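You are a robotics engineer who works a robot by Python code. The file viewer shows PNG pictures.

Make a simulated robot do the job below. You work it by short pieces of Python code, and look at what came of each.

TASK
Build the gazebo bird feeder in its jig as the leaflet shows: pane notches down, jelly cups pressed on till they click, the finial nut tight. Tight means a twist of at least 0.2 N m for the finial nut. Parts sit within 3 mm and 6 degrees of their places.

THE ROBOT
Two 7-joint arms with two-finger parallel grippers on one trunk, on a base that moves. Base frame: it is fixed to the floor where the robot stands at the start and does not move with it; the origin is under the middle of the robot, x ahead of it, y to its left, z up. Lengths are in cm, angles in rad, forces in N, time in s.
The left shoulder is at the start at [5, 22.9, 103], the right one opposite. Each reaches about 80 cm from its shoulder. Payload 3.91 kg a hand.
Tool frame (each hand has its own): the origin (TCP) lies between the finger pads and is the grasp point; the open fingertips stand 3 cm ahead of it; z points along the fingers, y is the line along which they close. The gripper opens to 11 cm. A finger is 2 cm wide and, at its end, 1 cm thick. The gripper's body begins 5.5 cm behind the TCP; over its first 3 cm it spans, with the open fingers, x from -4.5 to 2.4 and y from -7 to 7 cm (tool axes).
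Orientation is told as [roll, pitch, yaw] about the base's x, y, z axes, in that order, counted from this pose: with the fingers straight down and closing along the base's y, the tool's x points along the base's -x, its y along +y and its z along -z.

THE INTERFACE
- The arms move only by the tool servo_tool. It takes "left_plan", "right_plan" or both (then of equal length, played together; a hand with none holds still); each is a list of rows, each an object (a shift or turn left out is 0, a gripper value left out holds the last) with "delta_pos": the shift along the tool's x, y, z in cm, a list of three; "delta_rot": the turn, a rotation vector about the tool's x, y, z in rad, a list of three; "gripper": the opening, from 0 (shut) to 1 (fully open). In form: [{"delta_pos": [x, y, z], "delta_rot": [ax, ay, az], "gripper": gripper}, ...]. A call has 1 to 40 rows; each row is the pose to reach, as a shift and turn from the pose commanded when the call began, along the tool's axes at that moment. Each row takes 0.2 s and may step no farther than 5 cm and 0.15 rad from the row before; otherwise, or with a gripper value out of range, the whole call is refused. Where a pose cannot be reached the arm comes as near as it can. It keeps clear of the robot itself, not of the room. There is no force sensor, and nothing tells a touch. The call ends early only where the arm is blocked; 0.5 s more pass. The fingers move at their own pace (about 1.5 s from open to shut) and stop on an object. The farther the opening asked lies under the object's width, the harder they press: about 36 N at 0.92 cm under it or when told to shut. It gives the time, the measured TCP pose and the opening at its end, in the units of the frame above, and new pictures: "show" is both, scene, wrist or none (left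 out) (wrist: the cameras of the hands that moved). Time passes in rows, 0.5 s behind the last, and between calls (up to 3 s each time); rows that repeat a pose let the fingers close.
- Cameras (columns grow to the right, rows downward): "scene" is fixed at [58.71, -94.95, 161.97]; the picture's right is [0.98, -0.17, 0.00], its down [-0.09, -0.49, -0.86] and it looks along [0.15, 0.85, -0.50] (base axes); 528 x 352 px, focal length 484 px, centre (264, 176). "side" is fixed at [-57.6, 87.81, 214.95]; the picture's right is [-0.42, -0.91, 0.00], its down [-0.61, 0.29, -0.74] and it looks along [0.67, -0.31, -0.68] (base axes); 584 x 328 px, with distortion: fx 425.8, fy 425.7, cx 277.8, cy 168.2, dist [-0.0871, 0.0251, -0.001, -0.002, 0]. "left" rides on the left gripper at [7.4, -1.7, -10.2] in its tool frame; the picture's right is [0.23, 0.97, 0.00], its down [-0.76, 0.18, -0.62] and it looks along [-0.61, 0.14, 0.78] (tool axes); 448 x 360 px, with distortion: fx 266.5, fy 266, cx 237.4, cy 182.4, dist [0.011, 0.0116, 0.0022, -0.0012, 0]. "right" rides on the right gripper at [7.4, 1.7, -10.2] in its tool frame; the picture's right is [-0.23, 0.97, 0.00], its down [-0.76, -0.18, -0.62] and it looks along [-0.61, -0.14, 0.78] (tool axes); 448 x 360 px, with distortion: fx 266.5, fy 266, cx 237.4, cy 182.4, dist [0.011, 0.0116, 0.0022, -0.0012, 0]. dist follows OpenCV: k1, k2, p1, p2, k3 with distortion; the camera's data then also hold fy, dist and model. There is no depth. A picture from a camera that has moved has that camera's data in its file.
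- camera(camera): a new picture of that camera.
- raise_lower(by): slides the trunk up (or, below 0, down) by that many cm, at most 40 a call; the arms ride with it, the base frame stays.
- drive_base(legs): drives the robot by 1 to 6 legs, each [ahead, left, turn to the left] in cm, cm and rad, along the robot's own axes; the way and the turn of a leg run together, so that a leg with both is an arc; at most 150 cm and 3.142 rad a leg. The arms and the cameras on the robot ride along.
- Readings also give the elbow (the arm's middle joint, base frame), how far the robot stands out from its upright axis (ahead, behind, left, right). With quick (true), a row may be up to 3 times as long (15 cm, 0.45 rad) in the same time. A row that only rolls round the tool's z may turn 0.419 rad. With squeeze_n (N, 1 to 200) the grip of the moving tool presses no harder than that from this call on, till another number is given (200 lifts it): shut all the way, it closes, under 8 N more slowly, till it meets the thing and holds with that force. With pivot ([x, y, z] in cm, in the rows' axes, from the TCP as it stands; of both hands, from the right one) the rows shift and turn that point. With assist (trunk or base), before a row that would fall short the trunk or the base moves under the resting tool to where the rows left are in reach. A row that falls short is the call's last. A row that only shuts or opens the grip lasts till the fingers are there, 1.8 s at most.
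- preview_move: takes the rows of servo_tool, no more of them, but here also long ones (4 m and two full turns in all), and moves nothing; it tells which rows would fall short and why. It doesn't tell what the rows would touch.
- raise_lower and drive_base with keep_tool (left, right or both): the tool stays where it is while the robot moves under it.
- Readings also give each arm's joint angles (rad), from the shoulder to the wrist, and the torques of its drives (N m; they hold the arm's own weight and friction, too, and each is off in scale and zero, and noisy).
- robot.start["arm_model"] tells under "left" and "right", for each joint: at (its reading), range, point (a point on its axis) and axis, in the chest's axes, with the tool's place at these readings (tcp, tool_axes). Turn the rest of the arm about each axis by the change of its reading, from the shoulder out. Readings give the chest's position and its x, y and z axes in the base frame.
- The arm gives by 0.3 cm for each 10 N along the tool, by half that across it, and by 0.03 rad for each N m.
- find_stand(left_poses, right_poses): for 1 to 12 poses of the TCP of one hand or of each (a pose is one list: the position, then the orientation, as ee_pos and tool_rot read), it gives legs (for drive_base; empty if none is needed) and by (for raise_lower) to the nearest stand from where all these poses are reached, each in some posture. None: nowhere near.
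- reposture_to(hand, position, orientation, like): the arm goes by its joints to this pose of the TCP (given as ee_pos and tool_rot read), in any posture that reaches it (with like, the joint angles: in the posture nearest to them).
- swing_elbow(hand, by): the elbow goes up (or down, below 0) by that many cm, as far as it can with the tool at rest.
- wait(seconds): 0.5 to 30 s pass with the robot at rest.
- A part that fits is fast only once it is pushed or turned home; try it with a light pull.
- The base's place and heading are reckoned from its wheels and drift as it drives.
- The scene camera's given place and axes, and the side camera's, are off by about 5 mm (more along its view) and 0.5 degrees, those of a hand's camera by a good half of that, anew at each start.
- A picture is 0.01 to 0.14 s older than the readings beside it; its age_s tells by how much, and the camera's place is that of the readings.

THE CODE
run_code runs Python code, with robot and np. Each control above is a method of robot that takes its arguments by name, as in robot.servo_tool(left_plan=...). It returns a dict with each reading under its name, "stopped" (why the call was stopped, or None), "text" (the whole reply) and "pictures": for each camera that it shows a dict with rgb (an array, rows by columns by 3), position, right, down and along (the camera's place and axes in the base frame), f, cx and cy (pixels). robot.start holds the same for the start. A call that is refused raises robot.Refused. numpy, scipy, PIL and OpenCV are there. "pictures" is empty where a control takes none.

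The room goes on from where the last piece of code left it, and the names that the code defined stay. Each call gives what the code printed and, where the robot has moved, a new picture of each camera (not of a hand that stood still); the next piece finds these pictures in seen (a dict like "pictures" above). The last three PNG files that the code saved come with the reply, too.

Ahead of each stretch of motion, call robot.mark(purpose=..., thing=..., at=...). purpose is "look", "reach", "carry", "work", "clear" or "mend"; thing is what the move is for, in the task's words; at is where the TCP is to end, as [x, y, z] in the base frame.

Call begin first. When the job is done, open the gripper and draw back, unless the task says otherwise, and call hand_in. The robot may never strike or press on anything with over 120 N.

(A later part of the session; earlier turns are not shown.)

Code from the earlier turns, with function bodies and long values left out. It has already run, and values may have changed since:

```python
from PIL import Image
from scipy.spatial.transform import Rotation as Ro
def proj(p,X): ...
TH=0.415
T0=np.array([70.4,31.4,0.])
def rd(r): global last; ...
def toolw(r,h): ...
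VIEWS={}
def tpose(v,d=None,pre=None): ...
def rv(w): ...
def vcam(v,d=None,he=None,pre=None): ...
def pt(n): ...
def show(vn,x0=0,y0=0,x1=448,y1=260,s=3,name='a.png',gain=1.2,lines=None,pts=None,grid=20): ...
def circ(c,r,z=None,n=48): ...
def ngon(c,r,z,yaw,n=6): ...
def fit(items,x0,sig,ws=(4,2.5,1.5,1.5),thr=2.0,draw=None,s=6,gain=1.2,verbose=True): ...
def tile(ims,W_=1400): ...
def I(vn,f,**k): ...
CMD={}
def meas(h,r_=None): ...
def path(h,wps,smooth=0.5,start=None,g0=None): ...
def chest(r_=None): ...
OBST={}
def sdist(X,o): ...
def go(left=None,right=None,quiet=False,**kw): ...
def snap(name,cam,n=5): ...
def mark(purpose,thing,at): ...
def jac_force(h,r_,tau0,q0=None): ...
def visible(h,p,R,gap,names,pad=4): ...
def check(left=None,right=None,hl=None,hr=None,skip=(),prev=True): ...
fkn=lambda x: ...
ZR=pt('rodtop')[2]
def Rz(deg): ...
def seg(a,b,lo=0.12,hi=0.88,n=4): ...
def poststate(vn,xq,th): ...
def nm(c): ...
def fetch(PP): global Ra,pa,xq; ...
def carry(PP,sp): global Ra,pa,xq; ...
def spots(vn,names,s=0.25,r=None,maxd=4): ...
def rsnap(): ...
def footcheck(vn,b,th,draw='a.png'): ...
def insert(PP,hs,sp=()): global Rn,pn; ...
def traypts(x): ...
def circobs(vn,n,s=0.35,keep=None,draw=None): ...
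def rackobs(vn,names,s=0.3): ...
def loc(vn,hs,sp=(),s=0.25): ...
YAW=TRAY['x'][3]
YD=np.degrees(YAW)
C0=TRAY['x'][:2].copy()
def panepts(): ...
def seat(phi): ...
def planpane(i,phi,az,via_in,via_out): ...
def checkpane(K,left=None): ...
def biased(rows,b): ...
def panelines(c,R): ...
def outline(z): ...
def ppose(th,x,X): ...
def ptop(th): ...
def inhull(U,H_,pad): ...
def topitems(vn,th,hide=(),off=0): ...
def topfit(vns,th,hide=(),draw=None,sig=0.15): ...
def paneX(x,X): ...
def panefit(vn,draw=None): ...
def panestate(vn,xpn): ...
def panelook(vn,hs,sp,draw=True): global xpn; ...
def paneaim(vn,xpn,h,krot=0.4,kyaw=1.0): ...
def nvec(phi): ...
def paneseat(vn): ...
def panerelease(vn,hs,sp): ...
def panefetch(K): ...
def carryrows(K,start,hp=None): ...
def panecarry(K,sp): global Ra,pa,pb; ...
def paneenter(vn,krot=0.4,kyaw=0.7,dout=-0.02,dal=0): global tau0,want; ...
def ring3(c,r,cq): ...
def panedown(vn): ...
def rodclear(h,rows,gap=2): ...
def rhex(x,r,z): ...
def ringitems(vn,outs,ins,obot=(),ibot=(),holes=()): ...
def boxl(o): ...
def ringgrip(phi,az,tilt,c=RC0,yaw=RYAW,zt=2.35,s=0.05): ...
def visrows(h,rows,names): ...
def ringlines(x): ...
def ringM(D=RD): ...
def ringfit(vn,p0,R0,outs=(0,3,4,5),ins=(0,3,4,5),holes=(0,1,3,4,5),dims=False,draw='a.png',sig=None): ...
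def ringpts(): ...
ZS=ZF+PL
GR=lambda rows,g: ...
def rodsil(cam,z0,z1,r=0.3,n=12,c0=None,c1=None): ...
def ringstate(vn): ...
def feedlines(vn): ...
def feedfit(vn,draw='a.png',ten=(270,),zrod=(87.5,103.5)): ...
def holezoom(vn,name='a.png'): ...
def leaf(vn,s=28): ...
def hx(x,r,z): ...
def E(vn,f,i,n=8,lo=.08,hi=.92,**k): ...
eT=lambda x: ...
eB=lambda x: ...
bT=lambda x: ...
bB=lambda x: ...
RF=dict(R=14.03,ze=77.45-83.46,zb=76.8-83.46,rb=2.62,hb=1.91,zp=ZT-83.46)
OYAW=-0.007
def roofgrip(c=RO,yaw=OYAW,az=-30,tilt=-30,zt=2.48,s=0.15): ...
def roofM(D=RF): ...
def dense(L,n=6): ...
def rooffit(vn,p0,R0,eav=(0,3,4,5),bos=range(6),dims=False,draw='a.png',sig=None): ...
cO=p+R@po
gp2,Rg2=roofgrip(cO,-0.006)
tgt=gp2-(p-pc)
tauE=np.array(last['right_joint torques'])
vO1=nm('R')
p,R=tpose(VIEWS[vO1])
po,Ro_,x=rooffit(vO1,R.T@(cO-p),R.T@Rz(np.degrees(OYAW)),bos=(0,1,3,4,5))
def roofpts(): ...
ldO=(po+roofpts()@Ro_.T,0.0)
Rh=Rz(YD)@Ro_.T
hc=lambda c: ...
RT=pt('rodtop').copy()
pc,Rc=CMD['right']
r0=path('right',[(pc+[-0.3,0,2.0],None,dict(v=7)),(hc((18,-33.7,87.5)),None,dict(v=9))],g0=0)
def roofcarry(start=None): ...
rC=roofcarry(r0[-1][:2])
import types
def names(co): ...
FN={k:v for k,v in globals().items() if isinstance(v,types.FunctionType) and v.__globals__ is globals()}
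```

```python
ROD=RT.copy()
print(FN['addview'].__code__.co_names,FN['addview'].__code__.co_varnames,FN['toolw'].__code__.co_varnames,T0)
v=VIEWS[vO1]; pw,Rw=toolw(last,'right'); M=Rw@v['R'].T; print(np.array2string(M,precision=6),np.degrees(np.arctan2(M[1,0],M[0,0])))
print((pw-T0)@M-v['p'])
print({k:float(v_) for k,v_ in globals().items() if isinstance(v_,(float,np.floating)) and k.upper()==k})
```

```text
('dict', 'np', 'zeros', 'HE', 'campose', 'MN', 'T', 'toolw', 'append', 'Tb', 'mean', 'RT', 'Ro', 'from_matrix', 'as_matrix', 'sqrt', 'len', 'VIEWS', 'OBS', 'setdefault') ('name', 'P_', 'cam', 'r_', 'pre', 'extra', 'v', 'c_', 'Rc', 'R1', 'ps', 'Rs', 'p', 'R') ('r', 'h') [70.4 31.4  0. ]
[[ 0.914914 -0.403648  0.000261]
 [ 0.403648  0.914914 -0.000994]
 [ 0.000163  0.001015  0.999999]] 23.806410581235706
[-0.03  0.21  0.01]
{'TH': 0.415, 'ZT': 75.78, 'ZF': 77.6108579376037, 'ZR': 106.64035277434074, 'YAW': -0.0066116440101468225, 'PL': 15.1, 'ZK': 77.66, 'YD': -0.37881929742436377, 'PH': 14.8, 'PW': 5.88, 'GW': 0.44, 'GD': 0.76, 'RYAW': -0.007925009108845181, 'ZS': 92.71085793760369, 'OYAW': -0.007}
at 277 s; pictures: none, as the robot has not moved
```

```python
RT=np.array([[np.cos(TH),-np.sin(TH),0],[np.sin(TH),np.cos(TH),0],[0,0,1.]])
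print(meas('right')[0],'expected [18.4 -33.47 84.83]'); print(vcam('S21')['position'],'expected [-61.33 -111.16 162.13]',chest()[0]); print(ROD,C0,ZR)
def roofcarry(start=None):
    hov=hc(ROD+[0,0,0.7-RF['zp']])+[-0.03,-0.12,0.15]
    return path('right',[(hc((15,-32.5,90.5)),None,dict(v=16)),(hc((9,-29,98)),None,dict(v=18)),(hc((5,-22,110)),None,dict(v=18)),(hc((2,-13,117)),Rh,dict(v=18)),(hov+[0.1,-1.5,1.8],None,dict(v=14)),(hov,None,dict(v=4))],g0=0,start=start)
rC=roofcarry(r0[-1][:2])
a,b=check(right=GR(r0+rC,4.5),hr=ldO)
print([round(float(sdist(r[0]+ldO[0]@r[1].T,OBST['rod']).min()),1) for r in rC]); print([round(float(sdist(r[0]+ldO[0]@r[1].T,OBST['sill']).min()),1) for r in rC])
```

```text
[ 18.4  -33.47  84.83] expected [18.4 -33.47 84.83]
[ -61.32 -111.15  162.13] expected [-61.33 -111.16 162.13] [-42.05  -0.6  119.41]
[ -0.11   1.01 106.8 ] [-0.11  1.04] 106.64035277434074
right 28 rows; ik err 0.01@4 margin(joint,row) (0.32, 6, 23) q [ 2.18  0.06 -1.72  1.71 -1.43  1.67  2.09] elbow [-12. -24. 137.] 
   near: {'table/load': (0.3, 0), 'wall/load': (0.9, 0), 'krack/load': (2.8, 2), 'rod/load': (0.9, 27)}
   arms apart (15.0, 27)
   preview every row is in reach
[26.4, 25.4, 23.6, 21.6, 19.6, 17.5, 15.6, 13.6, 11.6, 9.4, 6.8, 4.2, 3.1, 3.7, 3.7, 3.3, 2.7, 2.8, 2.1, 1.4, 1.0, 0.9]
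[12.1, 10.9, 8.7, 6.3, 4.7, 4.6, 5.6, 6.6, 7.8, 9.7, 11.7, 13.7, 15.3, 16.3, 16.7, 17.0, 17.3, 17.4, 17.1, 16.8, 16.6, 16.6]
at 277 s; pictures: scene, side
```

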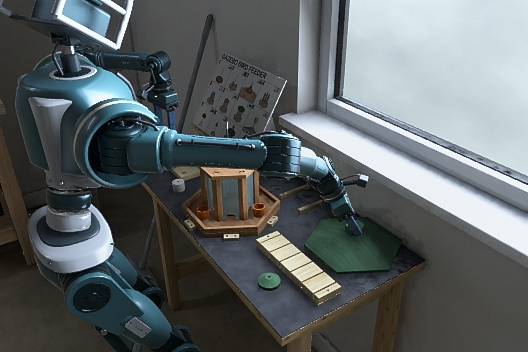

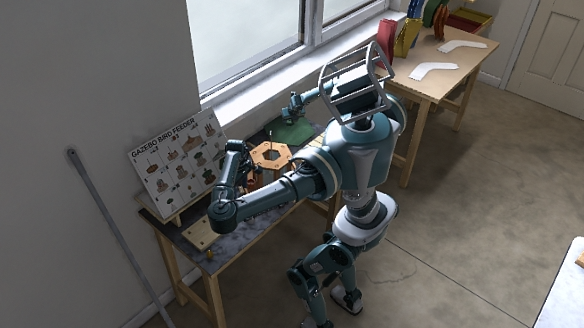

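```python
mark('carry','roof',hc(np.r_[C0[:2],100.56]))
go(right=r0); vO2=nm('R'); snap(vO2,'right',6); print('force',jac_force('right',last,tauE))
po2,Ro2,x=rooffit(vO2,po,Ro_,bos=(1,3,4,5),sig=[.2,.2,.2,.03,.03,.03]); print('moved in hand',po2-po,Ro.from_matrix(Ro2@Ro_.T).as_rotvec()*1e3)
snap('S24','scene',6); show('S24',290,190,410,280,9,'b.png',pts=[],gain=1.5);
```

```text
t 278.6 right at [ 17.   -33.03  88.81] err [-0.16  0.21 -0.06] [2. 3. 1.] gap 4.5 q [ 1.62  0.73 -2.12  1.45 -2.06  0.96  1.53] chest z 119.41
force [ 1.41 -0.4   4.77]
fit [0.148, -0.03, 1.676, -0.001, -0.0, 0.0] +- [0.005, 0.007, 0.006, 0.001, 0.001, 0.001] n/mad [(96, 0.06), (115, 0.07), (8, 0.35), (76, 0.05), (24, 0.09), (0, 0), (25, 0.08), (24, 0.03), (29, 0.1)]
moved in hand [-0. -0.  0.] [-0.56 -0.19  0.43]
at 279 s; pictures: scene, right, side, a.png, b.png
```

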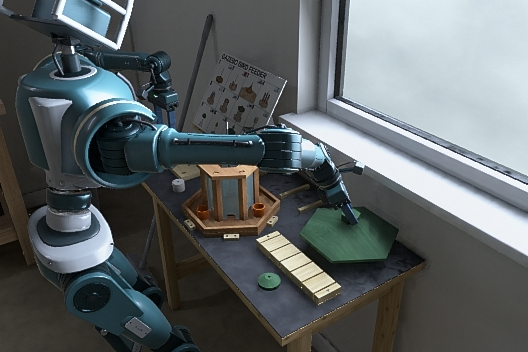

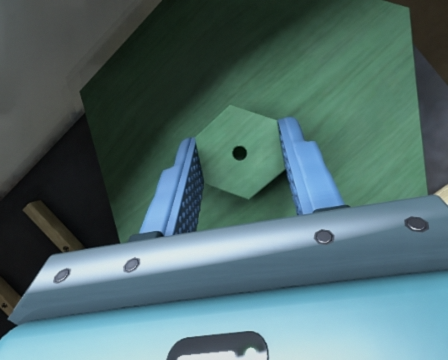

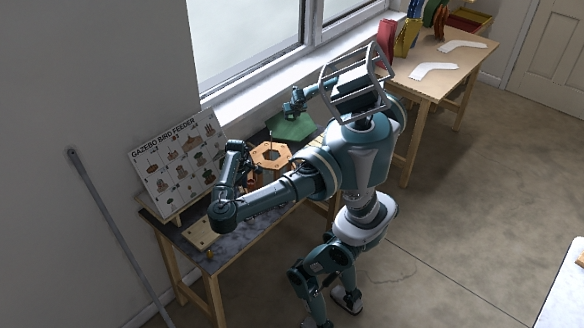

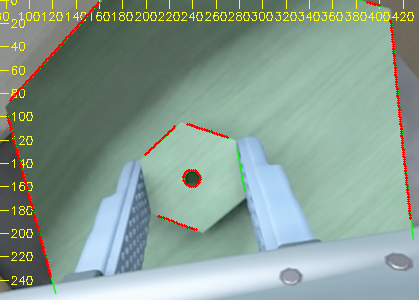

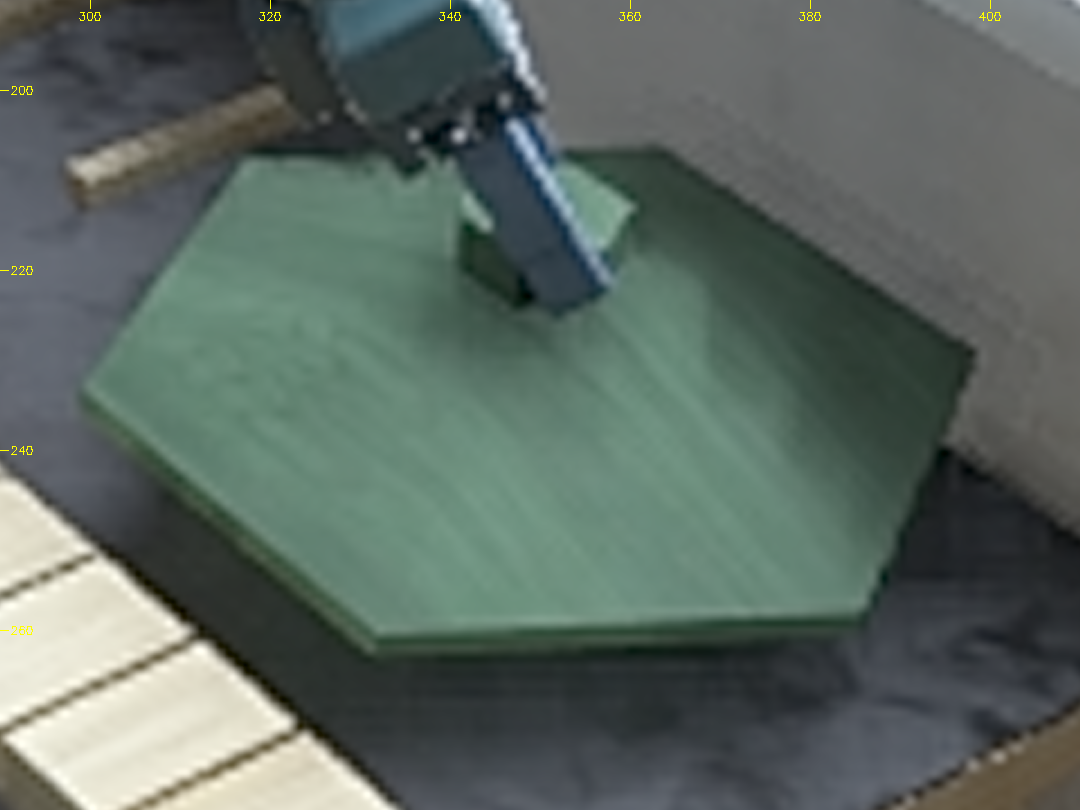

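```python
snap('D24','side',16)
po,Ro_=po2,Ro2; Rh=Rz(YD)@Ro_.T
go(right=roofcarry()); vO3=nm('R'); snap(vO3,'right',8); snap('S25','scene',16); snap('D25','side',16)
po2,Ro2,x=rooffit(vO3,po,Ro_,bos=(1,3,4,5),sig=[.2,.2,.2,.03,.03,.03],draw=None); print('moved in hand',po2-po,Ro.from_matrix(Ro2@Ro_.T).as_rotvec()*1e3); po,Ro_=po2,Ro2
def roofstate(vn):
    p,R=tpose(VIEWS[vn]); c=p+R@po; Rw=R@Ro_; mouth=c+Rw@[0,0,RF['zp']]; print(vn,'mouth - tip',np.round(mouth-ROD,3),'rot mrad',np.round(Ro.from_matrix(Rw@Rz(YD).T).as_rotvec()*1e3,1),'track',p-CMD['right'][0]); return c,Rw
c,Rw=roofstate(vO3)
Ls=[c+dense(L)@Rw.T for k,L in roofM().items() if k in('eT','eB')]
al=['c60','c180','c300','k1','k2','cap','cupola','sh1','r1','r2']+['j%d'%i for i in range(1,9)]
vis=visible('right',*tpose(VIEWS[vO3]),4.5,al); print(vis); show(vO3,name='a.png',pts=[pt(n) for n in vis])
Image.fromarray(tile([show('S25',165,70,295,170,9,None,pts=[ROD],lines=Ls),show('D25',230,100,320,170,10,None,pts=[ROD],lines=Ls)],1200)).save('b.png')
```

```text
t 283.3 right at [ -0.84   1.49 116.6 ] err [ 0.14  0.13 -0.11] [3. 4. 1.] gap 4.5 q [ 2.17  0.05 -1.71  1.7  -1.44  1.67  2.09] chest z 119.48
fit [0.117, 0.045, 1.662, 0.004, 0.005, 0.003] +- [0.009, 0.014, 0.007, 0.001, 0.001, 0.001] n/mad [(97, 0.14), (113, 0.08), (8, 0.13), (75, 0.07), (24, 0.23), (0, 0), (25, 1.58), (24, 0.29), (29, 1.03)]
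moved in hand [-0.03  0.07 -0.01] [4.13 4.71 2.55]
R98 mouth - tip [ 0.04 -0.01  0.74] rot mrad [ 3.1 -3.8 -0.5] track [ 0.11  0.13 -0.1 ]
{'c300': [278, 90], 'k1': [347, 64], 'sh1': [152, 148], 'j3': [206, 91], 'j4': [216, 82], 'j5': [292, 71], 'j6': [280, 67], 'j7': [337, 135], 'j8': [335, 122]}
at 283 s; pictures: scene, right, side, a.png, b.png
```

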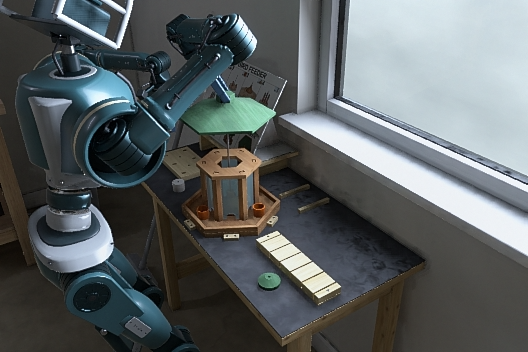

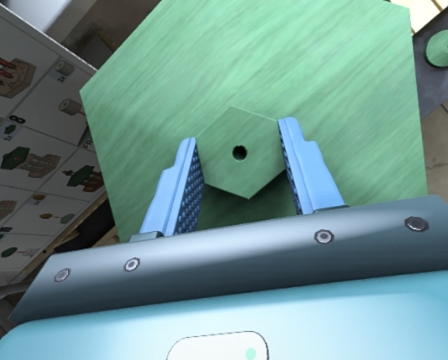

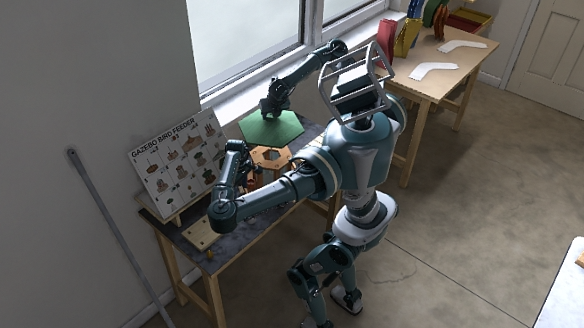

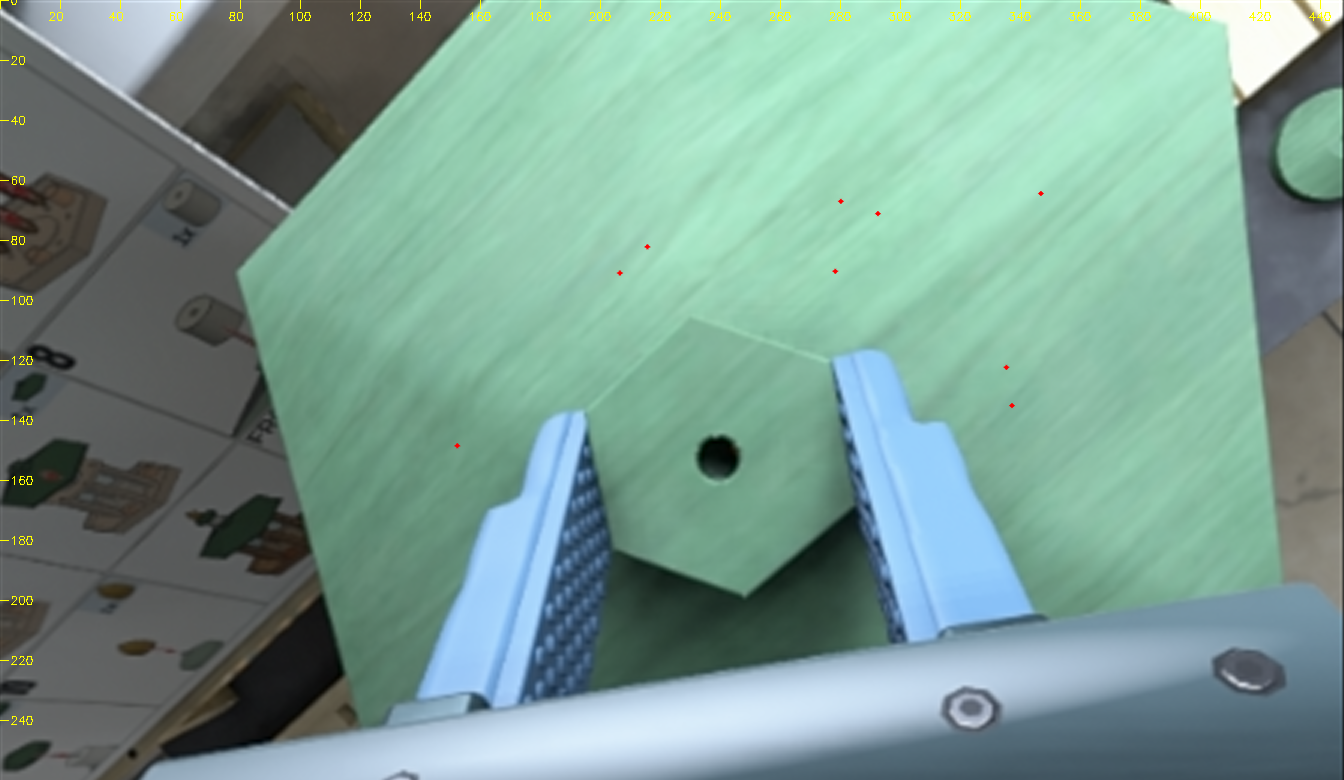

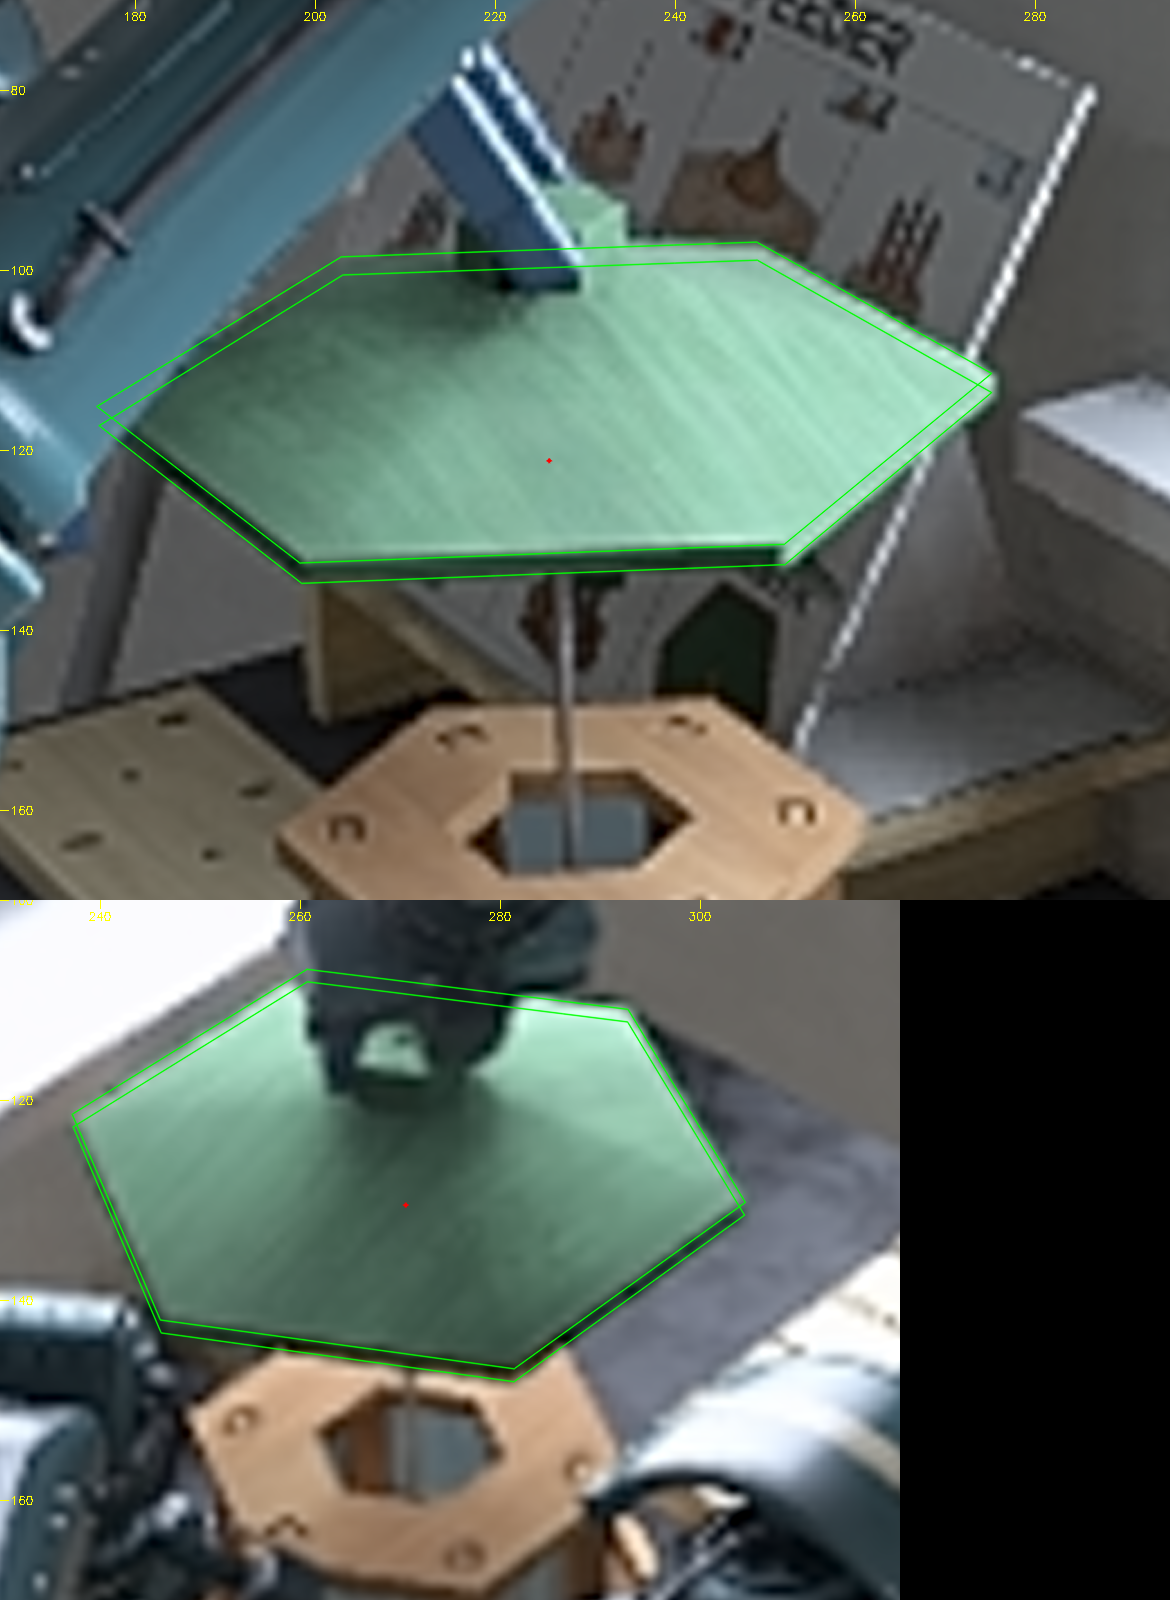

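```python
po,Ro_,x=rooffit(vO2,po,Ro_,bos=(1,3,4,5),sig=[.2,.2,.2,.03,.03,.03],draw=None)
po3,Ro3,x=rooffit(vO3,po,Ro_,bos=(),sig=[.05,.05,.05,.005,.005,.005],draw=None); print('moved',po3-po,Ro.from_matrix(Ro3@Ro_.T).as_rotvec()*1e3)
c,Rw=roofstate(vO3)
def wroof(x,key,i,lo=.06,hi=.94): 
    M=roofM(dict(RF,R=RF['R']+x[4],zb=RF['zb']+x[5])); return c+np.array(x[:3])+seg(*M[key][i:i+2],lo,hi,8)@(rv(np.array([0,0,x[3]]))@Rw).T
def roofS(vn): return [I(vn,lambda x,a=a:wroof(x,*a),line=True,thr=2) for a in (('eT',0,.05,.3),('eT',5),('eB',4),('eT',3),('eT',2),('eT',1,.1,.5))]
def roofD(vn): return [I(vn,lambda x,a=a:wroof(x,*a),line=True,thr=2) for a in (('eT',0),('eT',1),('eT',2),('eT',3),('eT',4,.05,.3),('eT',5,.1,.95))]
xs=fit(roofS('S25')+roofD('D25'),[0,0,0,0,0,0],[.3,.3,.3,.01,.2,.02],ws=(1.6,1.2,1,1),draw='a.png',s=7)
cr=np.r_[C0[:2]+[0.06,0.02],ZS+1.2]
def wring(x,i,dz=0,r=9.78,lo=.08,hi=.92): return cr+np.array(x[:3])+seg(*ngon((0,0),r+x[4],dz,np.pi/6+YAW+x[3])[i:i+2],lo,hi,6)
xg=fit([I('S25',lambda x,i=i:wring(x,i),line=True,thr=2) for i in range(6)]+[I('D25',lambda x,i=i:wring(x,i),line=True,thr=2) for i in (0,1,2,3)],[0,0,0,0,0],[.3,.3,.3,.01,.2],ws=(1.6,1.2,1,1),draw='b.png',s=7)
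```

```text
fit [0.147, -0.03, 1.676, -0.004, -0.005, -0.003] +- [0.005, 0.007, 0.006, 0.001, 0.001, 0.001] n/mad [(96, 0.06), (115, 0.07), (8, 0.35), (76, 0.05), (24, 0.09), (0, 0), (25, 0.08), (24, 0.03), (29, 0.1)]
fit [0.162, -0.021, 1.671, -0.001, 0.001, 0.001] +- [0.01, 0.011, 0.008, 0.001, 0.001, 0.001] n/mad [(97, 0.1), (114, 0.08), (7, 0.36), (75, 0.07), (29, 0.17)]
moved [ 0.01  0.01 -0.  ] [-0.53  0.86  1.09]
R98 mouth - tip [0.05 0.02 0.74] rot mrad [ 1.3  2.7 -0.3] track [ 0.11  0.13 -0.1 ]
fit [0.03, -0.159, 0.013, 0.002, -0.052, -0.003] +- [0.047, 0.053, 0.033, 0.006, 0.037, 0.02] n/mad [(8, 0.61), (18, 0.08), (17, 0.12), (32, 0.07), (17, 0.04), (8, 0.24), (13, 0.2), (7, 0.04), (14, 0.06), (13, 0.15), (5, 0.21), (16, 0.13)]
fit [-0.037, -0.021, -0.068, -0.001, 0.011] +- [0.054, 0.059, 0.042, 0.008, 0.04] n/mad [(18, 0.17), (12, 0.1), (12, 0.02), (19, 0.09), (6, 0.08), (12, 0.08), (9, 0.15), (12, 0.09), (11, 0.12), (9, 0.09)]
at 283 s; pictures: a.png, b.png
```

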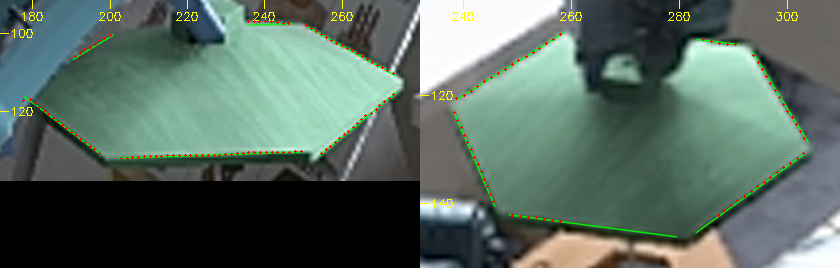

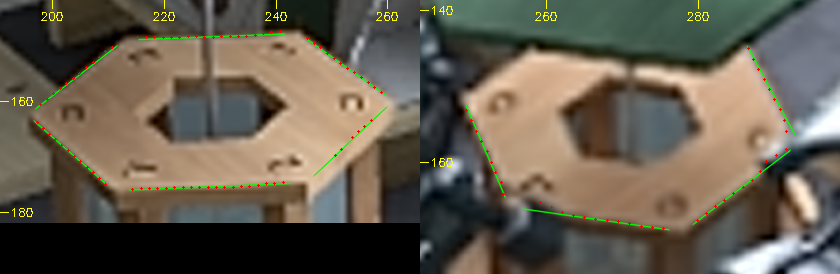

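```python
pc,Rc=CMD['right']; pO=pc+[-0.09,0.06,0]; tau0=np.array(last['right_joint torques'])
go(right=path('right',[(pO-[0,0,0.4],None,dict(v=1.5)),(pO-[0,0,1.15],None,dict(v=1.2))],g0=0)); vO4=nm('R'); snap(vO4,'right',8)
print('force',jac_force('right',last,tau0)); po3,Ro3,x=rooffit(vO4,po,Ro_,bos=(),sig=[.05,.05,.05,.02,.02,.005],draw=None); print('moved',po3-po,Ro.from_matrix(Ro3@Ro_.T).as_rotvec()*1e3)
c,Rw=roofstate(vO4)
```

```text
t 284.8 right at [ -0.99   1.59 115.59] err [0.08 0.18 0.03] [-0.  2. -3.] gap 4.5 q [ 2.15  0.04 -1.72  1.72 -1.45  1.66  2.12] chest z 119.48
force [ 0.22  1.6  -0.85]
fit [0.159, -0.022, 1.674, -0.0, 0.002, 0.0] +- [0.01, 0.011, 0.008, 0.001, 0.001, 0.001] n/mad [(97, 0.12), (112, 0.07), (6, 0.88), (75, 0.04), (29, 0.18)]
moved [ 0.01  0.01 -0.  ] [-0.36  1.7   0.17]
R99 mouth - tip [-0.1   0.15 -0.32] rot mrad [-0.   2.  -2.5] track [ 0.04  0.21 -0.02]
at 285 s; pictures: scene, right, side
```

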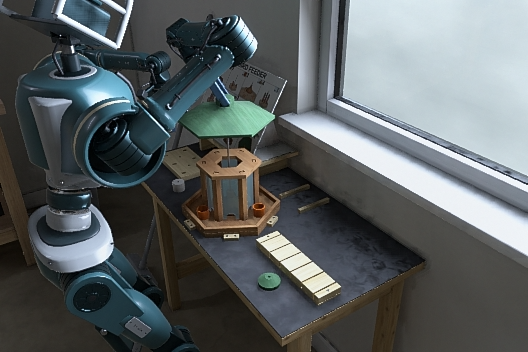

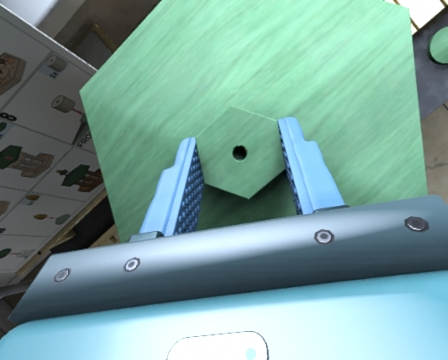

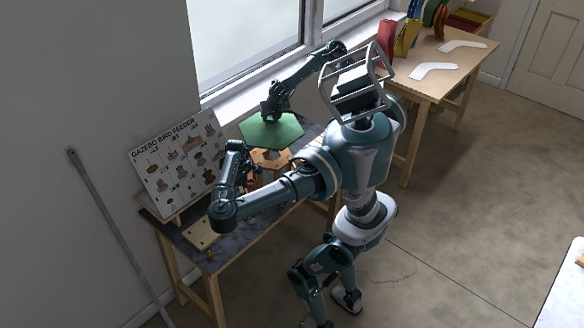

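```python
for dz in (1.8,2.5):
    go(right=path('right',[(pO+[0.02,-0.03,-dz],None,dict(v=2))],g0=0)); F=jac_force('right',last,tau0); print('force',F)
    if F[2]<-4: break
vO5=nm('R'); snap(vO5,'right',8); snap('S26','scene',16); snap('D26','side',16)
po3,Ro3,x=rooffit(vO5,po,Ro_,bos=(),sig=[.05,.05,.05,.02,.02,.005],draw=None); print('moved',po3-po,Ro.from_matrix(Ro3@Ro_.T).as_rotvec()*1e3)
c,Rw=roofstate(vO5)
xs=fit(roofS('S26')+roofD('D26'),[0,0,0,0,0,0],[.3,.3,.3,.01,.2,.02],ws=(1.6,1.2,1,1),s=7)
show(vO5,220,132,260,172,14,'a.png',pts=[],gain=2);
```

```text
t 285.8 right at [ -1.05   1.52 114.66] err [ 0.01  0.13 -0.25] [-0.  2. -3.] gap 4.5 q [ 2.14  0.04 -1.73  1.73 -1.46  1.65  2.13] chest z 119.48
force [0.61 1.03 0.61]
t 287.3 right at [ -0.95   1.63 114.08] err [ 0.1   0.24 -0.13] [ 1.  4. -0.] gap 4.5 q [ 2.13  0.04 -1.74  1.74 -1.47  1.64  2.14] chest z 119.48
force [1.16 4.17 1.05]
fit [0.157, -0.02, 1.673, -0.0, 0.002, 0.0] +- [0.01, 0.011, 0.008, 0.001, 0.001, 0.001] n/mad [(97, 0.11), (114, 0.07), (7, 0.56), (75, 0.08), (29, 0.17)]
moved [ 0.01  0.01 -0.  ] [-0.24  1.94  0.42]
R100 mouth - tip [-0.04  0.12 -1.78] rot mrad [ 0.4  3.2 -0.7] track [ 0.09  0.21 -0.13]
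fit [0.014, -0.201, 0.018, 0.0, -0.059, -0.002] +- [0.047, 0.052, 0.033, 0.006, 0.036, 0.02] n/mad [(8, 0.15), (17, 0.07), (16, 0.09), (31, 0.09), (17, 0.03), (8, 0.26), (11, 0.22), (13, 0.05), (11, 0.09), (13, 0.16), (5, 0.13), (16, 0.09)]
at 287 s; pictures: scene, right, side, a.png
```

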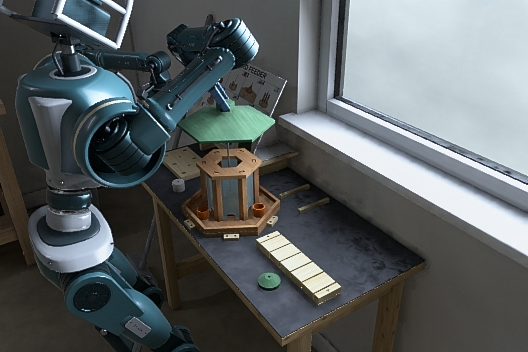

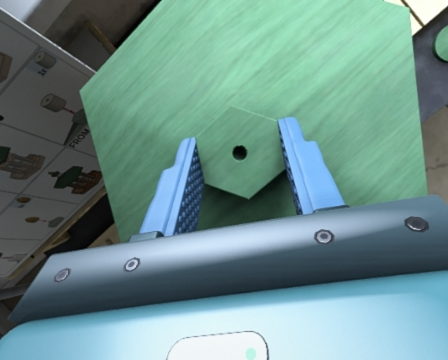

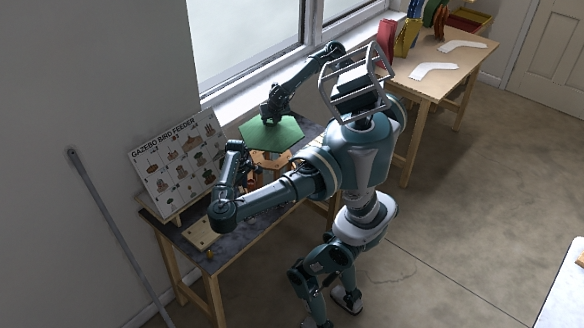

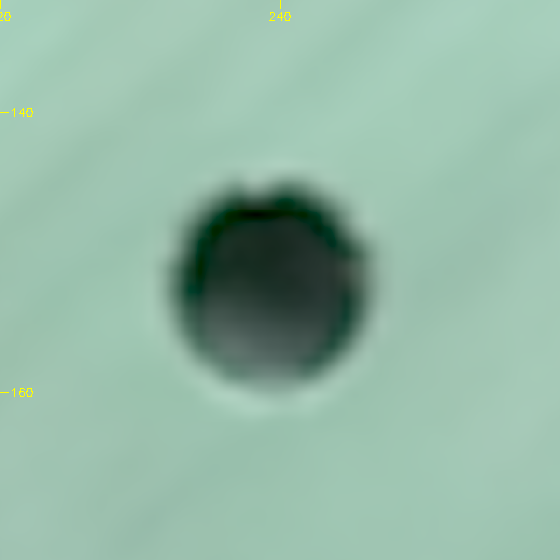

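```python
pc,Rc=CMD['right']; dz=(c[2]+RF['zp'])-(ZS+1.2+0.45); print(dz)
go(right=path('right',[(pc+[0,-0.02,-dz],None,dict(v=4.5))],g0=0)); print('force',jac_force('right',last,tau0))
vO6=nm('R'); snap(vO6,'right',8); snap('S27','scene',16); snap('D27','side',16)
po3,Ro3,x=rooffit(vO6,po,Ro_,bos=(),sig=[.05,.05,.05,.02,.02,.005],draw=None); print('moved',po3-po,Ro.from_matrix(Ro3@Ro_.T).as_rotvec()*1e3)
c,Rw=roofstate(vO6)
vis=visible('right',*tpose(VIEWS[vO6]),4.5,al); print(vis); show(vO6,name='a.png',pts=[pt(n) for n in vis]+[ROD])
```

```text
10.657660709188463
t 290.5 right at [ -1.06   1.54 103.63] err [-0.    0.17  0.08] [0. 2. 0.] gap 4.5 q [ 1.98 -0.02 -1.91  1.8  -1.64  1.5   2.3 ] chest z 119.65
force [-4.05  2.39 -2.09]
fit [0.152, -0.011, 1.664, 0.001, 0.001, 0.001] +- [0.011, 0.017, 0.008, 0.001, 0.001, 0.001] n/mad [(97, 0.1), (114, 0.07), (7, 0.19), (75, 0.09), (24, 0.23)]
moved [ 0.    0.02 -0.01] [0.66 1.39 0.73]
R101 mouth - tip [ -0.08   0.1  -12.3 ] rot mrad [-0.3  0.7 -1. ] track [0.03 0.21 0.01]
{'c300': [282, 71], 'k1': [377, 34], 'sh1': [108, 151], 'j2': [163, 155], 'j3': [186, 74], 'j4': [198, 62], 'j5': [301, 46], 'j6': [284, 41], 'j7': [361, 133], 'j8': [359, 115]}
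at 291 s; pictures: scene, right, side, a.png
```

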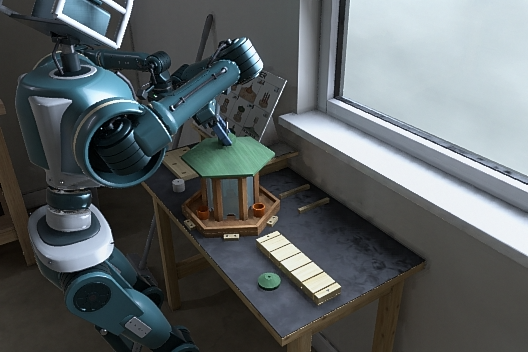

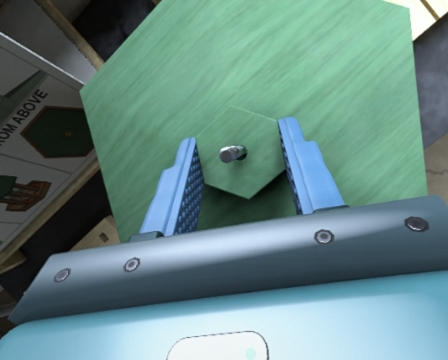

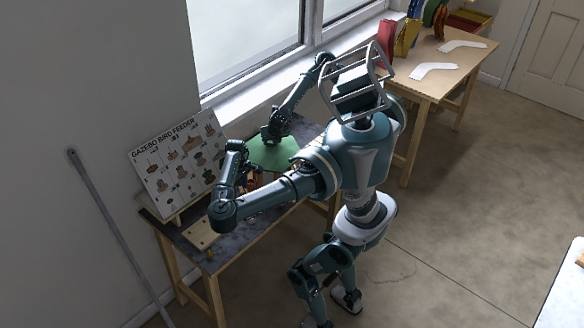

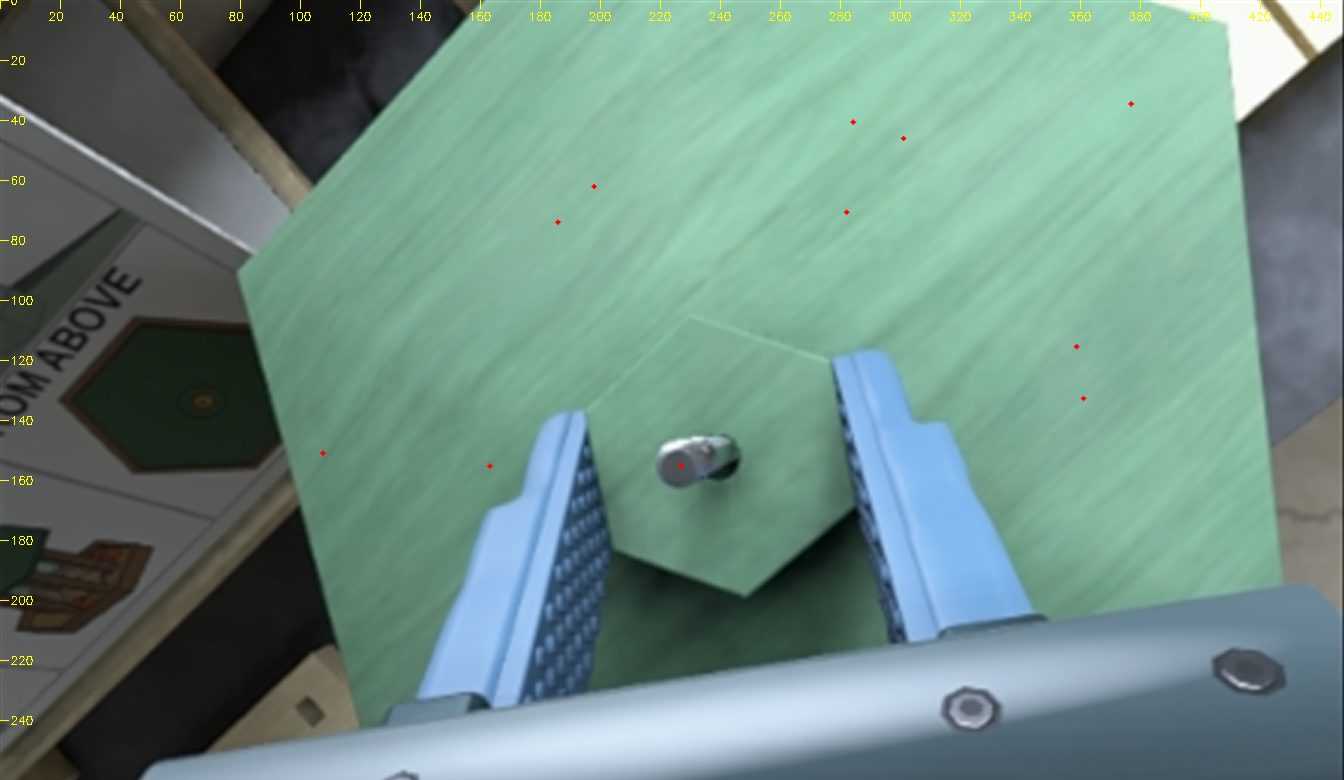

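```python
pc,Rc=CMD['right']; tau0=np.array(last['right_joint torques'])
go(right=path('right',[(pc+[0.04,-0.04,-1.05],None,dict(v=2))],g0=0)); F=jac_force('right',last,tau0); print('force',F)
if F[2]>-4:
    mark('work','roof',pc+[0,0,-1.6]); go(right=path('right',[(pc+[0.04,-0.04,-1.95],None,dict(v=2))],g0=0)); F=jac_force('right',last,tau0); print('force',F)
vO7=nm('R'); snap(vO7,'right',8); snap('S28','scene',16); snap('D28','side',16)
po3,Ro3,x=rooffit(vO7,po,Ro_,bos=(),sig=[.05,.05,.05,.02,.02,.005],draw=None); print('moved',po3-po,Ro.from_matrix(Ro3@Ro_.T).as_rotvec()*1e3)
c,Rw=roofstate(vO7); print('boss top',c,'eave bottom above ring top',c[2]+RF['zb']-ZS-1.2)
```

```text
t 291.8 right at [ -0.99   1.44 102.42] err [ 0.02  0.11 -0.08] [2. 1. 1.] gap 4.5 q [ 1.96 -0.02 -1.93  1.8  -1.66  1.48  2.31] chest z 119.65
force [ 2.31 -2.75  1.8 ]
t 292.9 right at [ -0.99   1.52 102.06] err [0.02 0.19 0.46] [ 2.  1. -1.] gap 4.5 q [ 1.95 -0.02 -1.94  1.8  -1.67  1.48  2.32] chest z 119.68
force [ -0.03   1.55 -10.36]
fit [0.138, 0.005, 1.658, 0.002, 0.003, 0.001] +- [0.014, 0.018, 0.01, 0.001, 0.001, 0.001] n/mad [(96, 0.1), (114, 0.07), (7, 0.14), (75, 0.12), (28, 0.52)]
moved [-0.01  0.03 -0.02] [1.9  2.63 0.87]
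R102 mouth - tip [ -0.1    0.09 -13.78] rot mrad [ 0.3  0.4 -2.2] track [-0.04  0.24  0.48]
boss top [ -0.21   1.1  100.7 ] eave bottom above ring top 0.13322041617218194
at 293 s; pictures: scene, right, side
```

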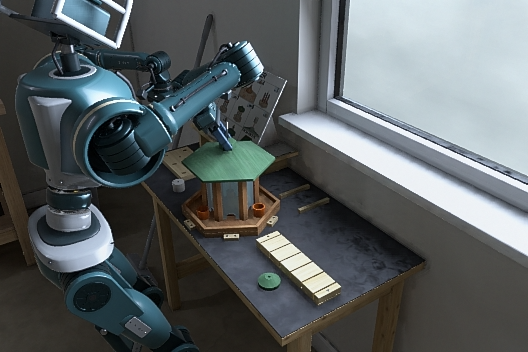

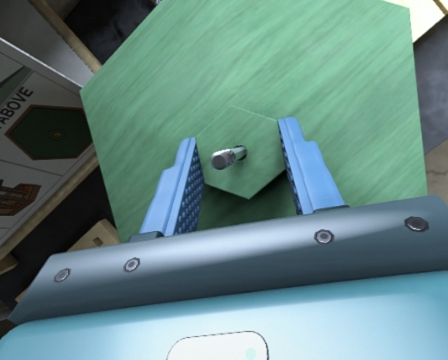

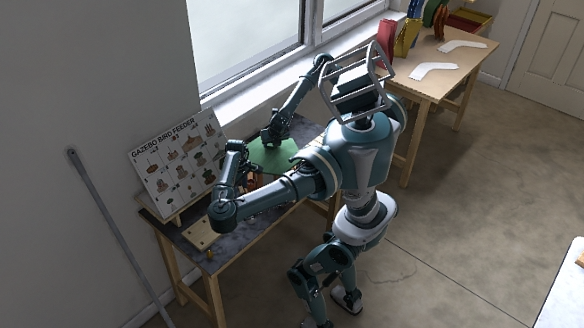

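```python
pc,Rc=CMD['right']; pr_=pc+[0.0,-0.03,0.3]
mark('clear','roof',pr_+[-3.5,2,4])
go(right=[(pr_,Rc,0.0),(pr_,Rc,6.2/11)]); vO8=nm('R'); snap(vO8,'right',8)
po3,Ro3,x=rooffit(vO8,po,Ro_,bos=(),sig=[.2,.2,.2,.02,.02,.02],draw=None); po,Ro_=po3,Ro3; c,Rw=roofstate(vO8); print(c)
OBST['roof']=('cyl',C0[0],C0[1],13.2,94,95.3); OBST['roof1']=('cyl',C0[0],C0[1],8,94,97.3); OBST['roof2']=('cyl',C0[0],C0[1],2.6,94,100.7)
for n in ('cap','cupola'):
    L=[]
    for vn in VIEWS:
        v=VIEWS[vn]
        if v['cam'] in('left','right'):
            w=visible(v['cam'],*tpose(v),v['gap'],[n],22)
            if w and 25<w[n][0]<425 and w[n][1]>22: L.append((vn,round(float(np.linalg.norm(vcam(vn)['position']-pt(n)))),w[n]))
    print(n,pt(n),L)
ims=[]
for vn in ('R69','R82','S28','R65'):
    if vn in VIEWS:
        u=proj(vcam(vn),pt('cap')[None]-[0,0,1])[0].astype(int); h_=34 if vn[0]=='R' else 17; ims.append(show(vn,u[0]-h_,u[1]-h_,u[0]+h_,u[1]+h_,8 if vn[0]=='R' else 16,None,pts=[],gain=1.2))
Image.fromarray(tile(ims,1200)).save('a.png')
```

```text
t 293.6 right at [ -1.03   1.5  101.83] err [-0.02  0.2  -0.07] [ 2.  1. -1.] gap 6.18 q [ 1.95 -0.03 -1.94  1.8  -1.67  1.48  2.32] chest z 119.64
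fit [0.3, 0.033, 1.533, 0.004, 0.002, 0.001] +- [0.014, 0.015, 0.01, 0.001, 0.001, 0.001] n/mad [(93, 0.1), (116, 0.08), (1, 0.27), (73, 0.06), (29, 0.39)]
R103 mouth - tip [  0.02   0.   -13.84] rot mrad [ 2.2 -3.3 -2.1] track [ 0.04  0.25 -0.08]
[ -0.11   1.   100.64]
cap [ -8.77 -32.97  78.13] [('R1', 67, [294, 180]), ('R31', 40, [295, 106]), ('R32', 40, [294, 106]), ('R39', 40, [294, 106]), ('R58', 40, [295, 106]), ('R59', 31, [377, 141]), ('R60', 56, [364, 157]), ('R61', 55, [368, 162]), ('R62', 54, [366, 166]), ('R63', 54, [367, 166]), ('R65', 30, [329, 150]), ('R82', 32, [159, 181])]
cupola [-8.04 22.96 78.91] [('L1', 58, [298, 120]), ('L3', 32, [162, 44]), ('L4', 16, [74, 163]), ('R25', 55, [339, 124]), ('R26', 55, [305, 108]), ('R27', 55, [306, 106]), ('R28', 54, [306, 104]), ('L46', 39, [387, 226]), ('R60', 52, [31, 64]), ('R61', 51, [29, 67]), ('R66', 54, [151, 172]), ('R67', 53, [148, 179]), ('R83', 45, [114, 40]), ('R84', 44, [111, 44]), ('R85', 43, [110, 45]), ('R86', 31, [48, 79]), ('R87', 53, [127, 132])]
at 294 s; pictures: scene, right, side, a.png
```

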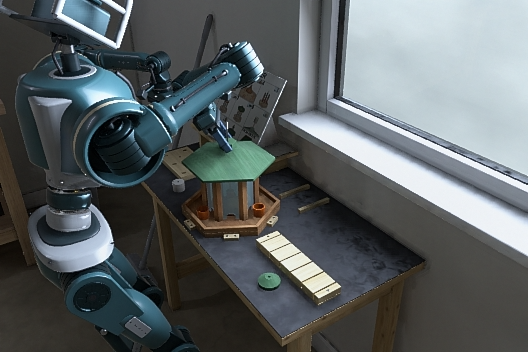

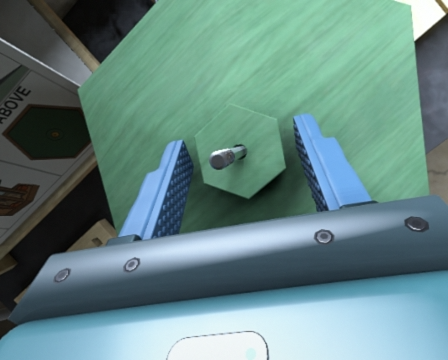

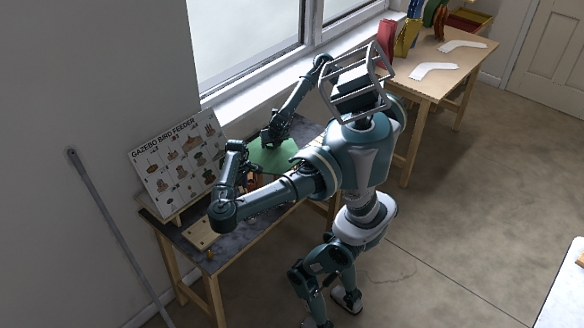

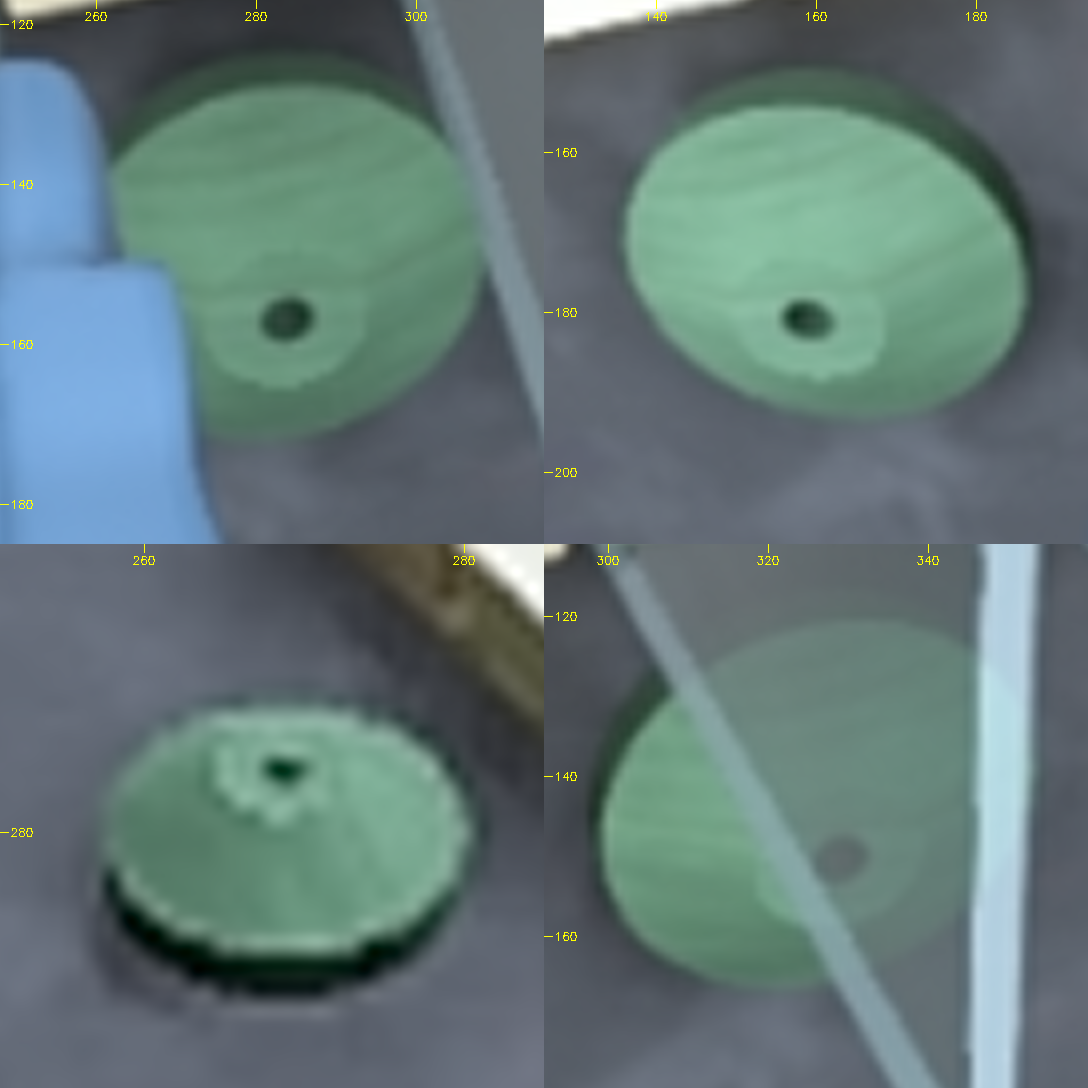

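```python
def arc(c,r,z,a0,a1,n=24):
    a=np.radians(np.linspace(a0,a1,n)); return np.c_[c[0]+r*np.cos(a),c[1]+r*np.sin(a),np.full(n,z)]
def camaz(vn,c): d=vcam(vn)['position'][:2]-np.array(c[:2]); return np.degrees(np.arctan2(d[1],d[0]))
cp=pt('cap'); its=[]
for vn in ('R82','R69','S28'):
    its.append(I(vn,lambda x:circ(x[:2],x[2],x[3]),thr=2))
    a=camaz(vn,cp); its.append(I(vn,lambda x,a=a:arc(x[:2],x[2],x[4],a-50,a+50),line=True,thr=1))
    if vn!='S28': its+= [I(vn,lambda x:circ(x[:2],x[7],x[5]),thr=2),I(vn,lambda x,a=a:arc(x[:2],x[6],x[5],a+110,a+250),line=True,thr=1)]
xc=fit(its,[cp[0],cp[1],2.85,76.7,75.8,78.1,1.1,0.38],[.1,.1,.3,.4,.3,.2,.3,.05],ws=(3,2,1.2,1),draw='a.png',s=7)
cu=pt('cupola'); its=[]
for vn in ('R86','R83','R66','R87','L3'):
    its+=[I(vn,lambda x:circ(x[:2],x[2],x[3]),thr=2),I(vn,lambda x:circ(x[:2],x[5],x[3]),thr=2)]
    a=camaz(vn,cu); its.append(I(vn,lambda x,a=a:arc(x[:2],x[2],x[4],a-60,a+60),line=True,thr=1))
xu=fit(its,[cu[0],cu[1],2.03,78.85,75.8,0.38],[.1,.1,.2,.3,.3,.05],ws=(2,1.5,1.2,1),draw='b.png',s=6)
```

```text
fit [-8.805, -32.961, 2.9, 76.904, 75.955, 78.111, 1.101, 0.338] +- [0.016, 0.012, 0.009, 0.024, 0.033, 0.04, 0.028, 0.018] n/mad [(93, 0.08), (29, 0.06), (11, 0.07), (14, 0.12), (66, 0.1), (25, 0.12), (12, 0.04), (15, 0.08), (40, 0.08), (12, 0.12)]
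fit [-8.031, 22.964, 2.018, 78.922, 75.938, 0.332] +- [0.006, 0.007, 0.005, 0.014, 0.025, 0.013] n/mad [(102, 0.15), (17, 0.2), (34, 0.04), (67, 0.07), (11, 0.04), (22, 0.13), (38, 0.16), (7, 0.25), (14, 0.11), (46, 0.15), (8, 0.1), (15, 0.06), (85, 0.26), (14, 0.41), (28, 0.1)]
at 294 s; pictures: a.png, b.png
```

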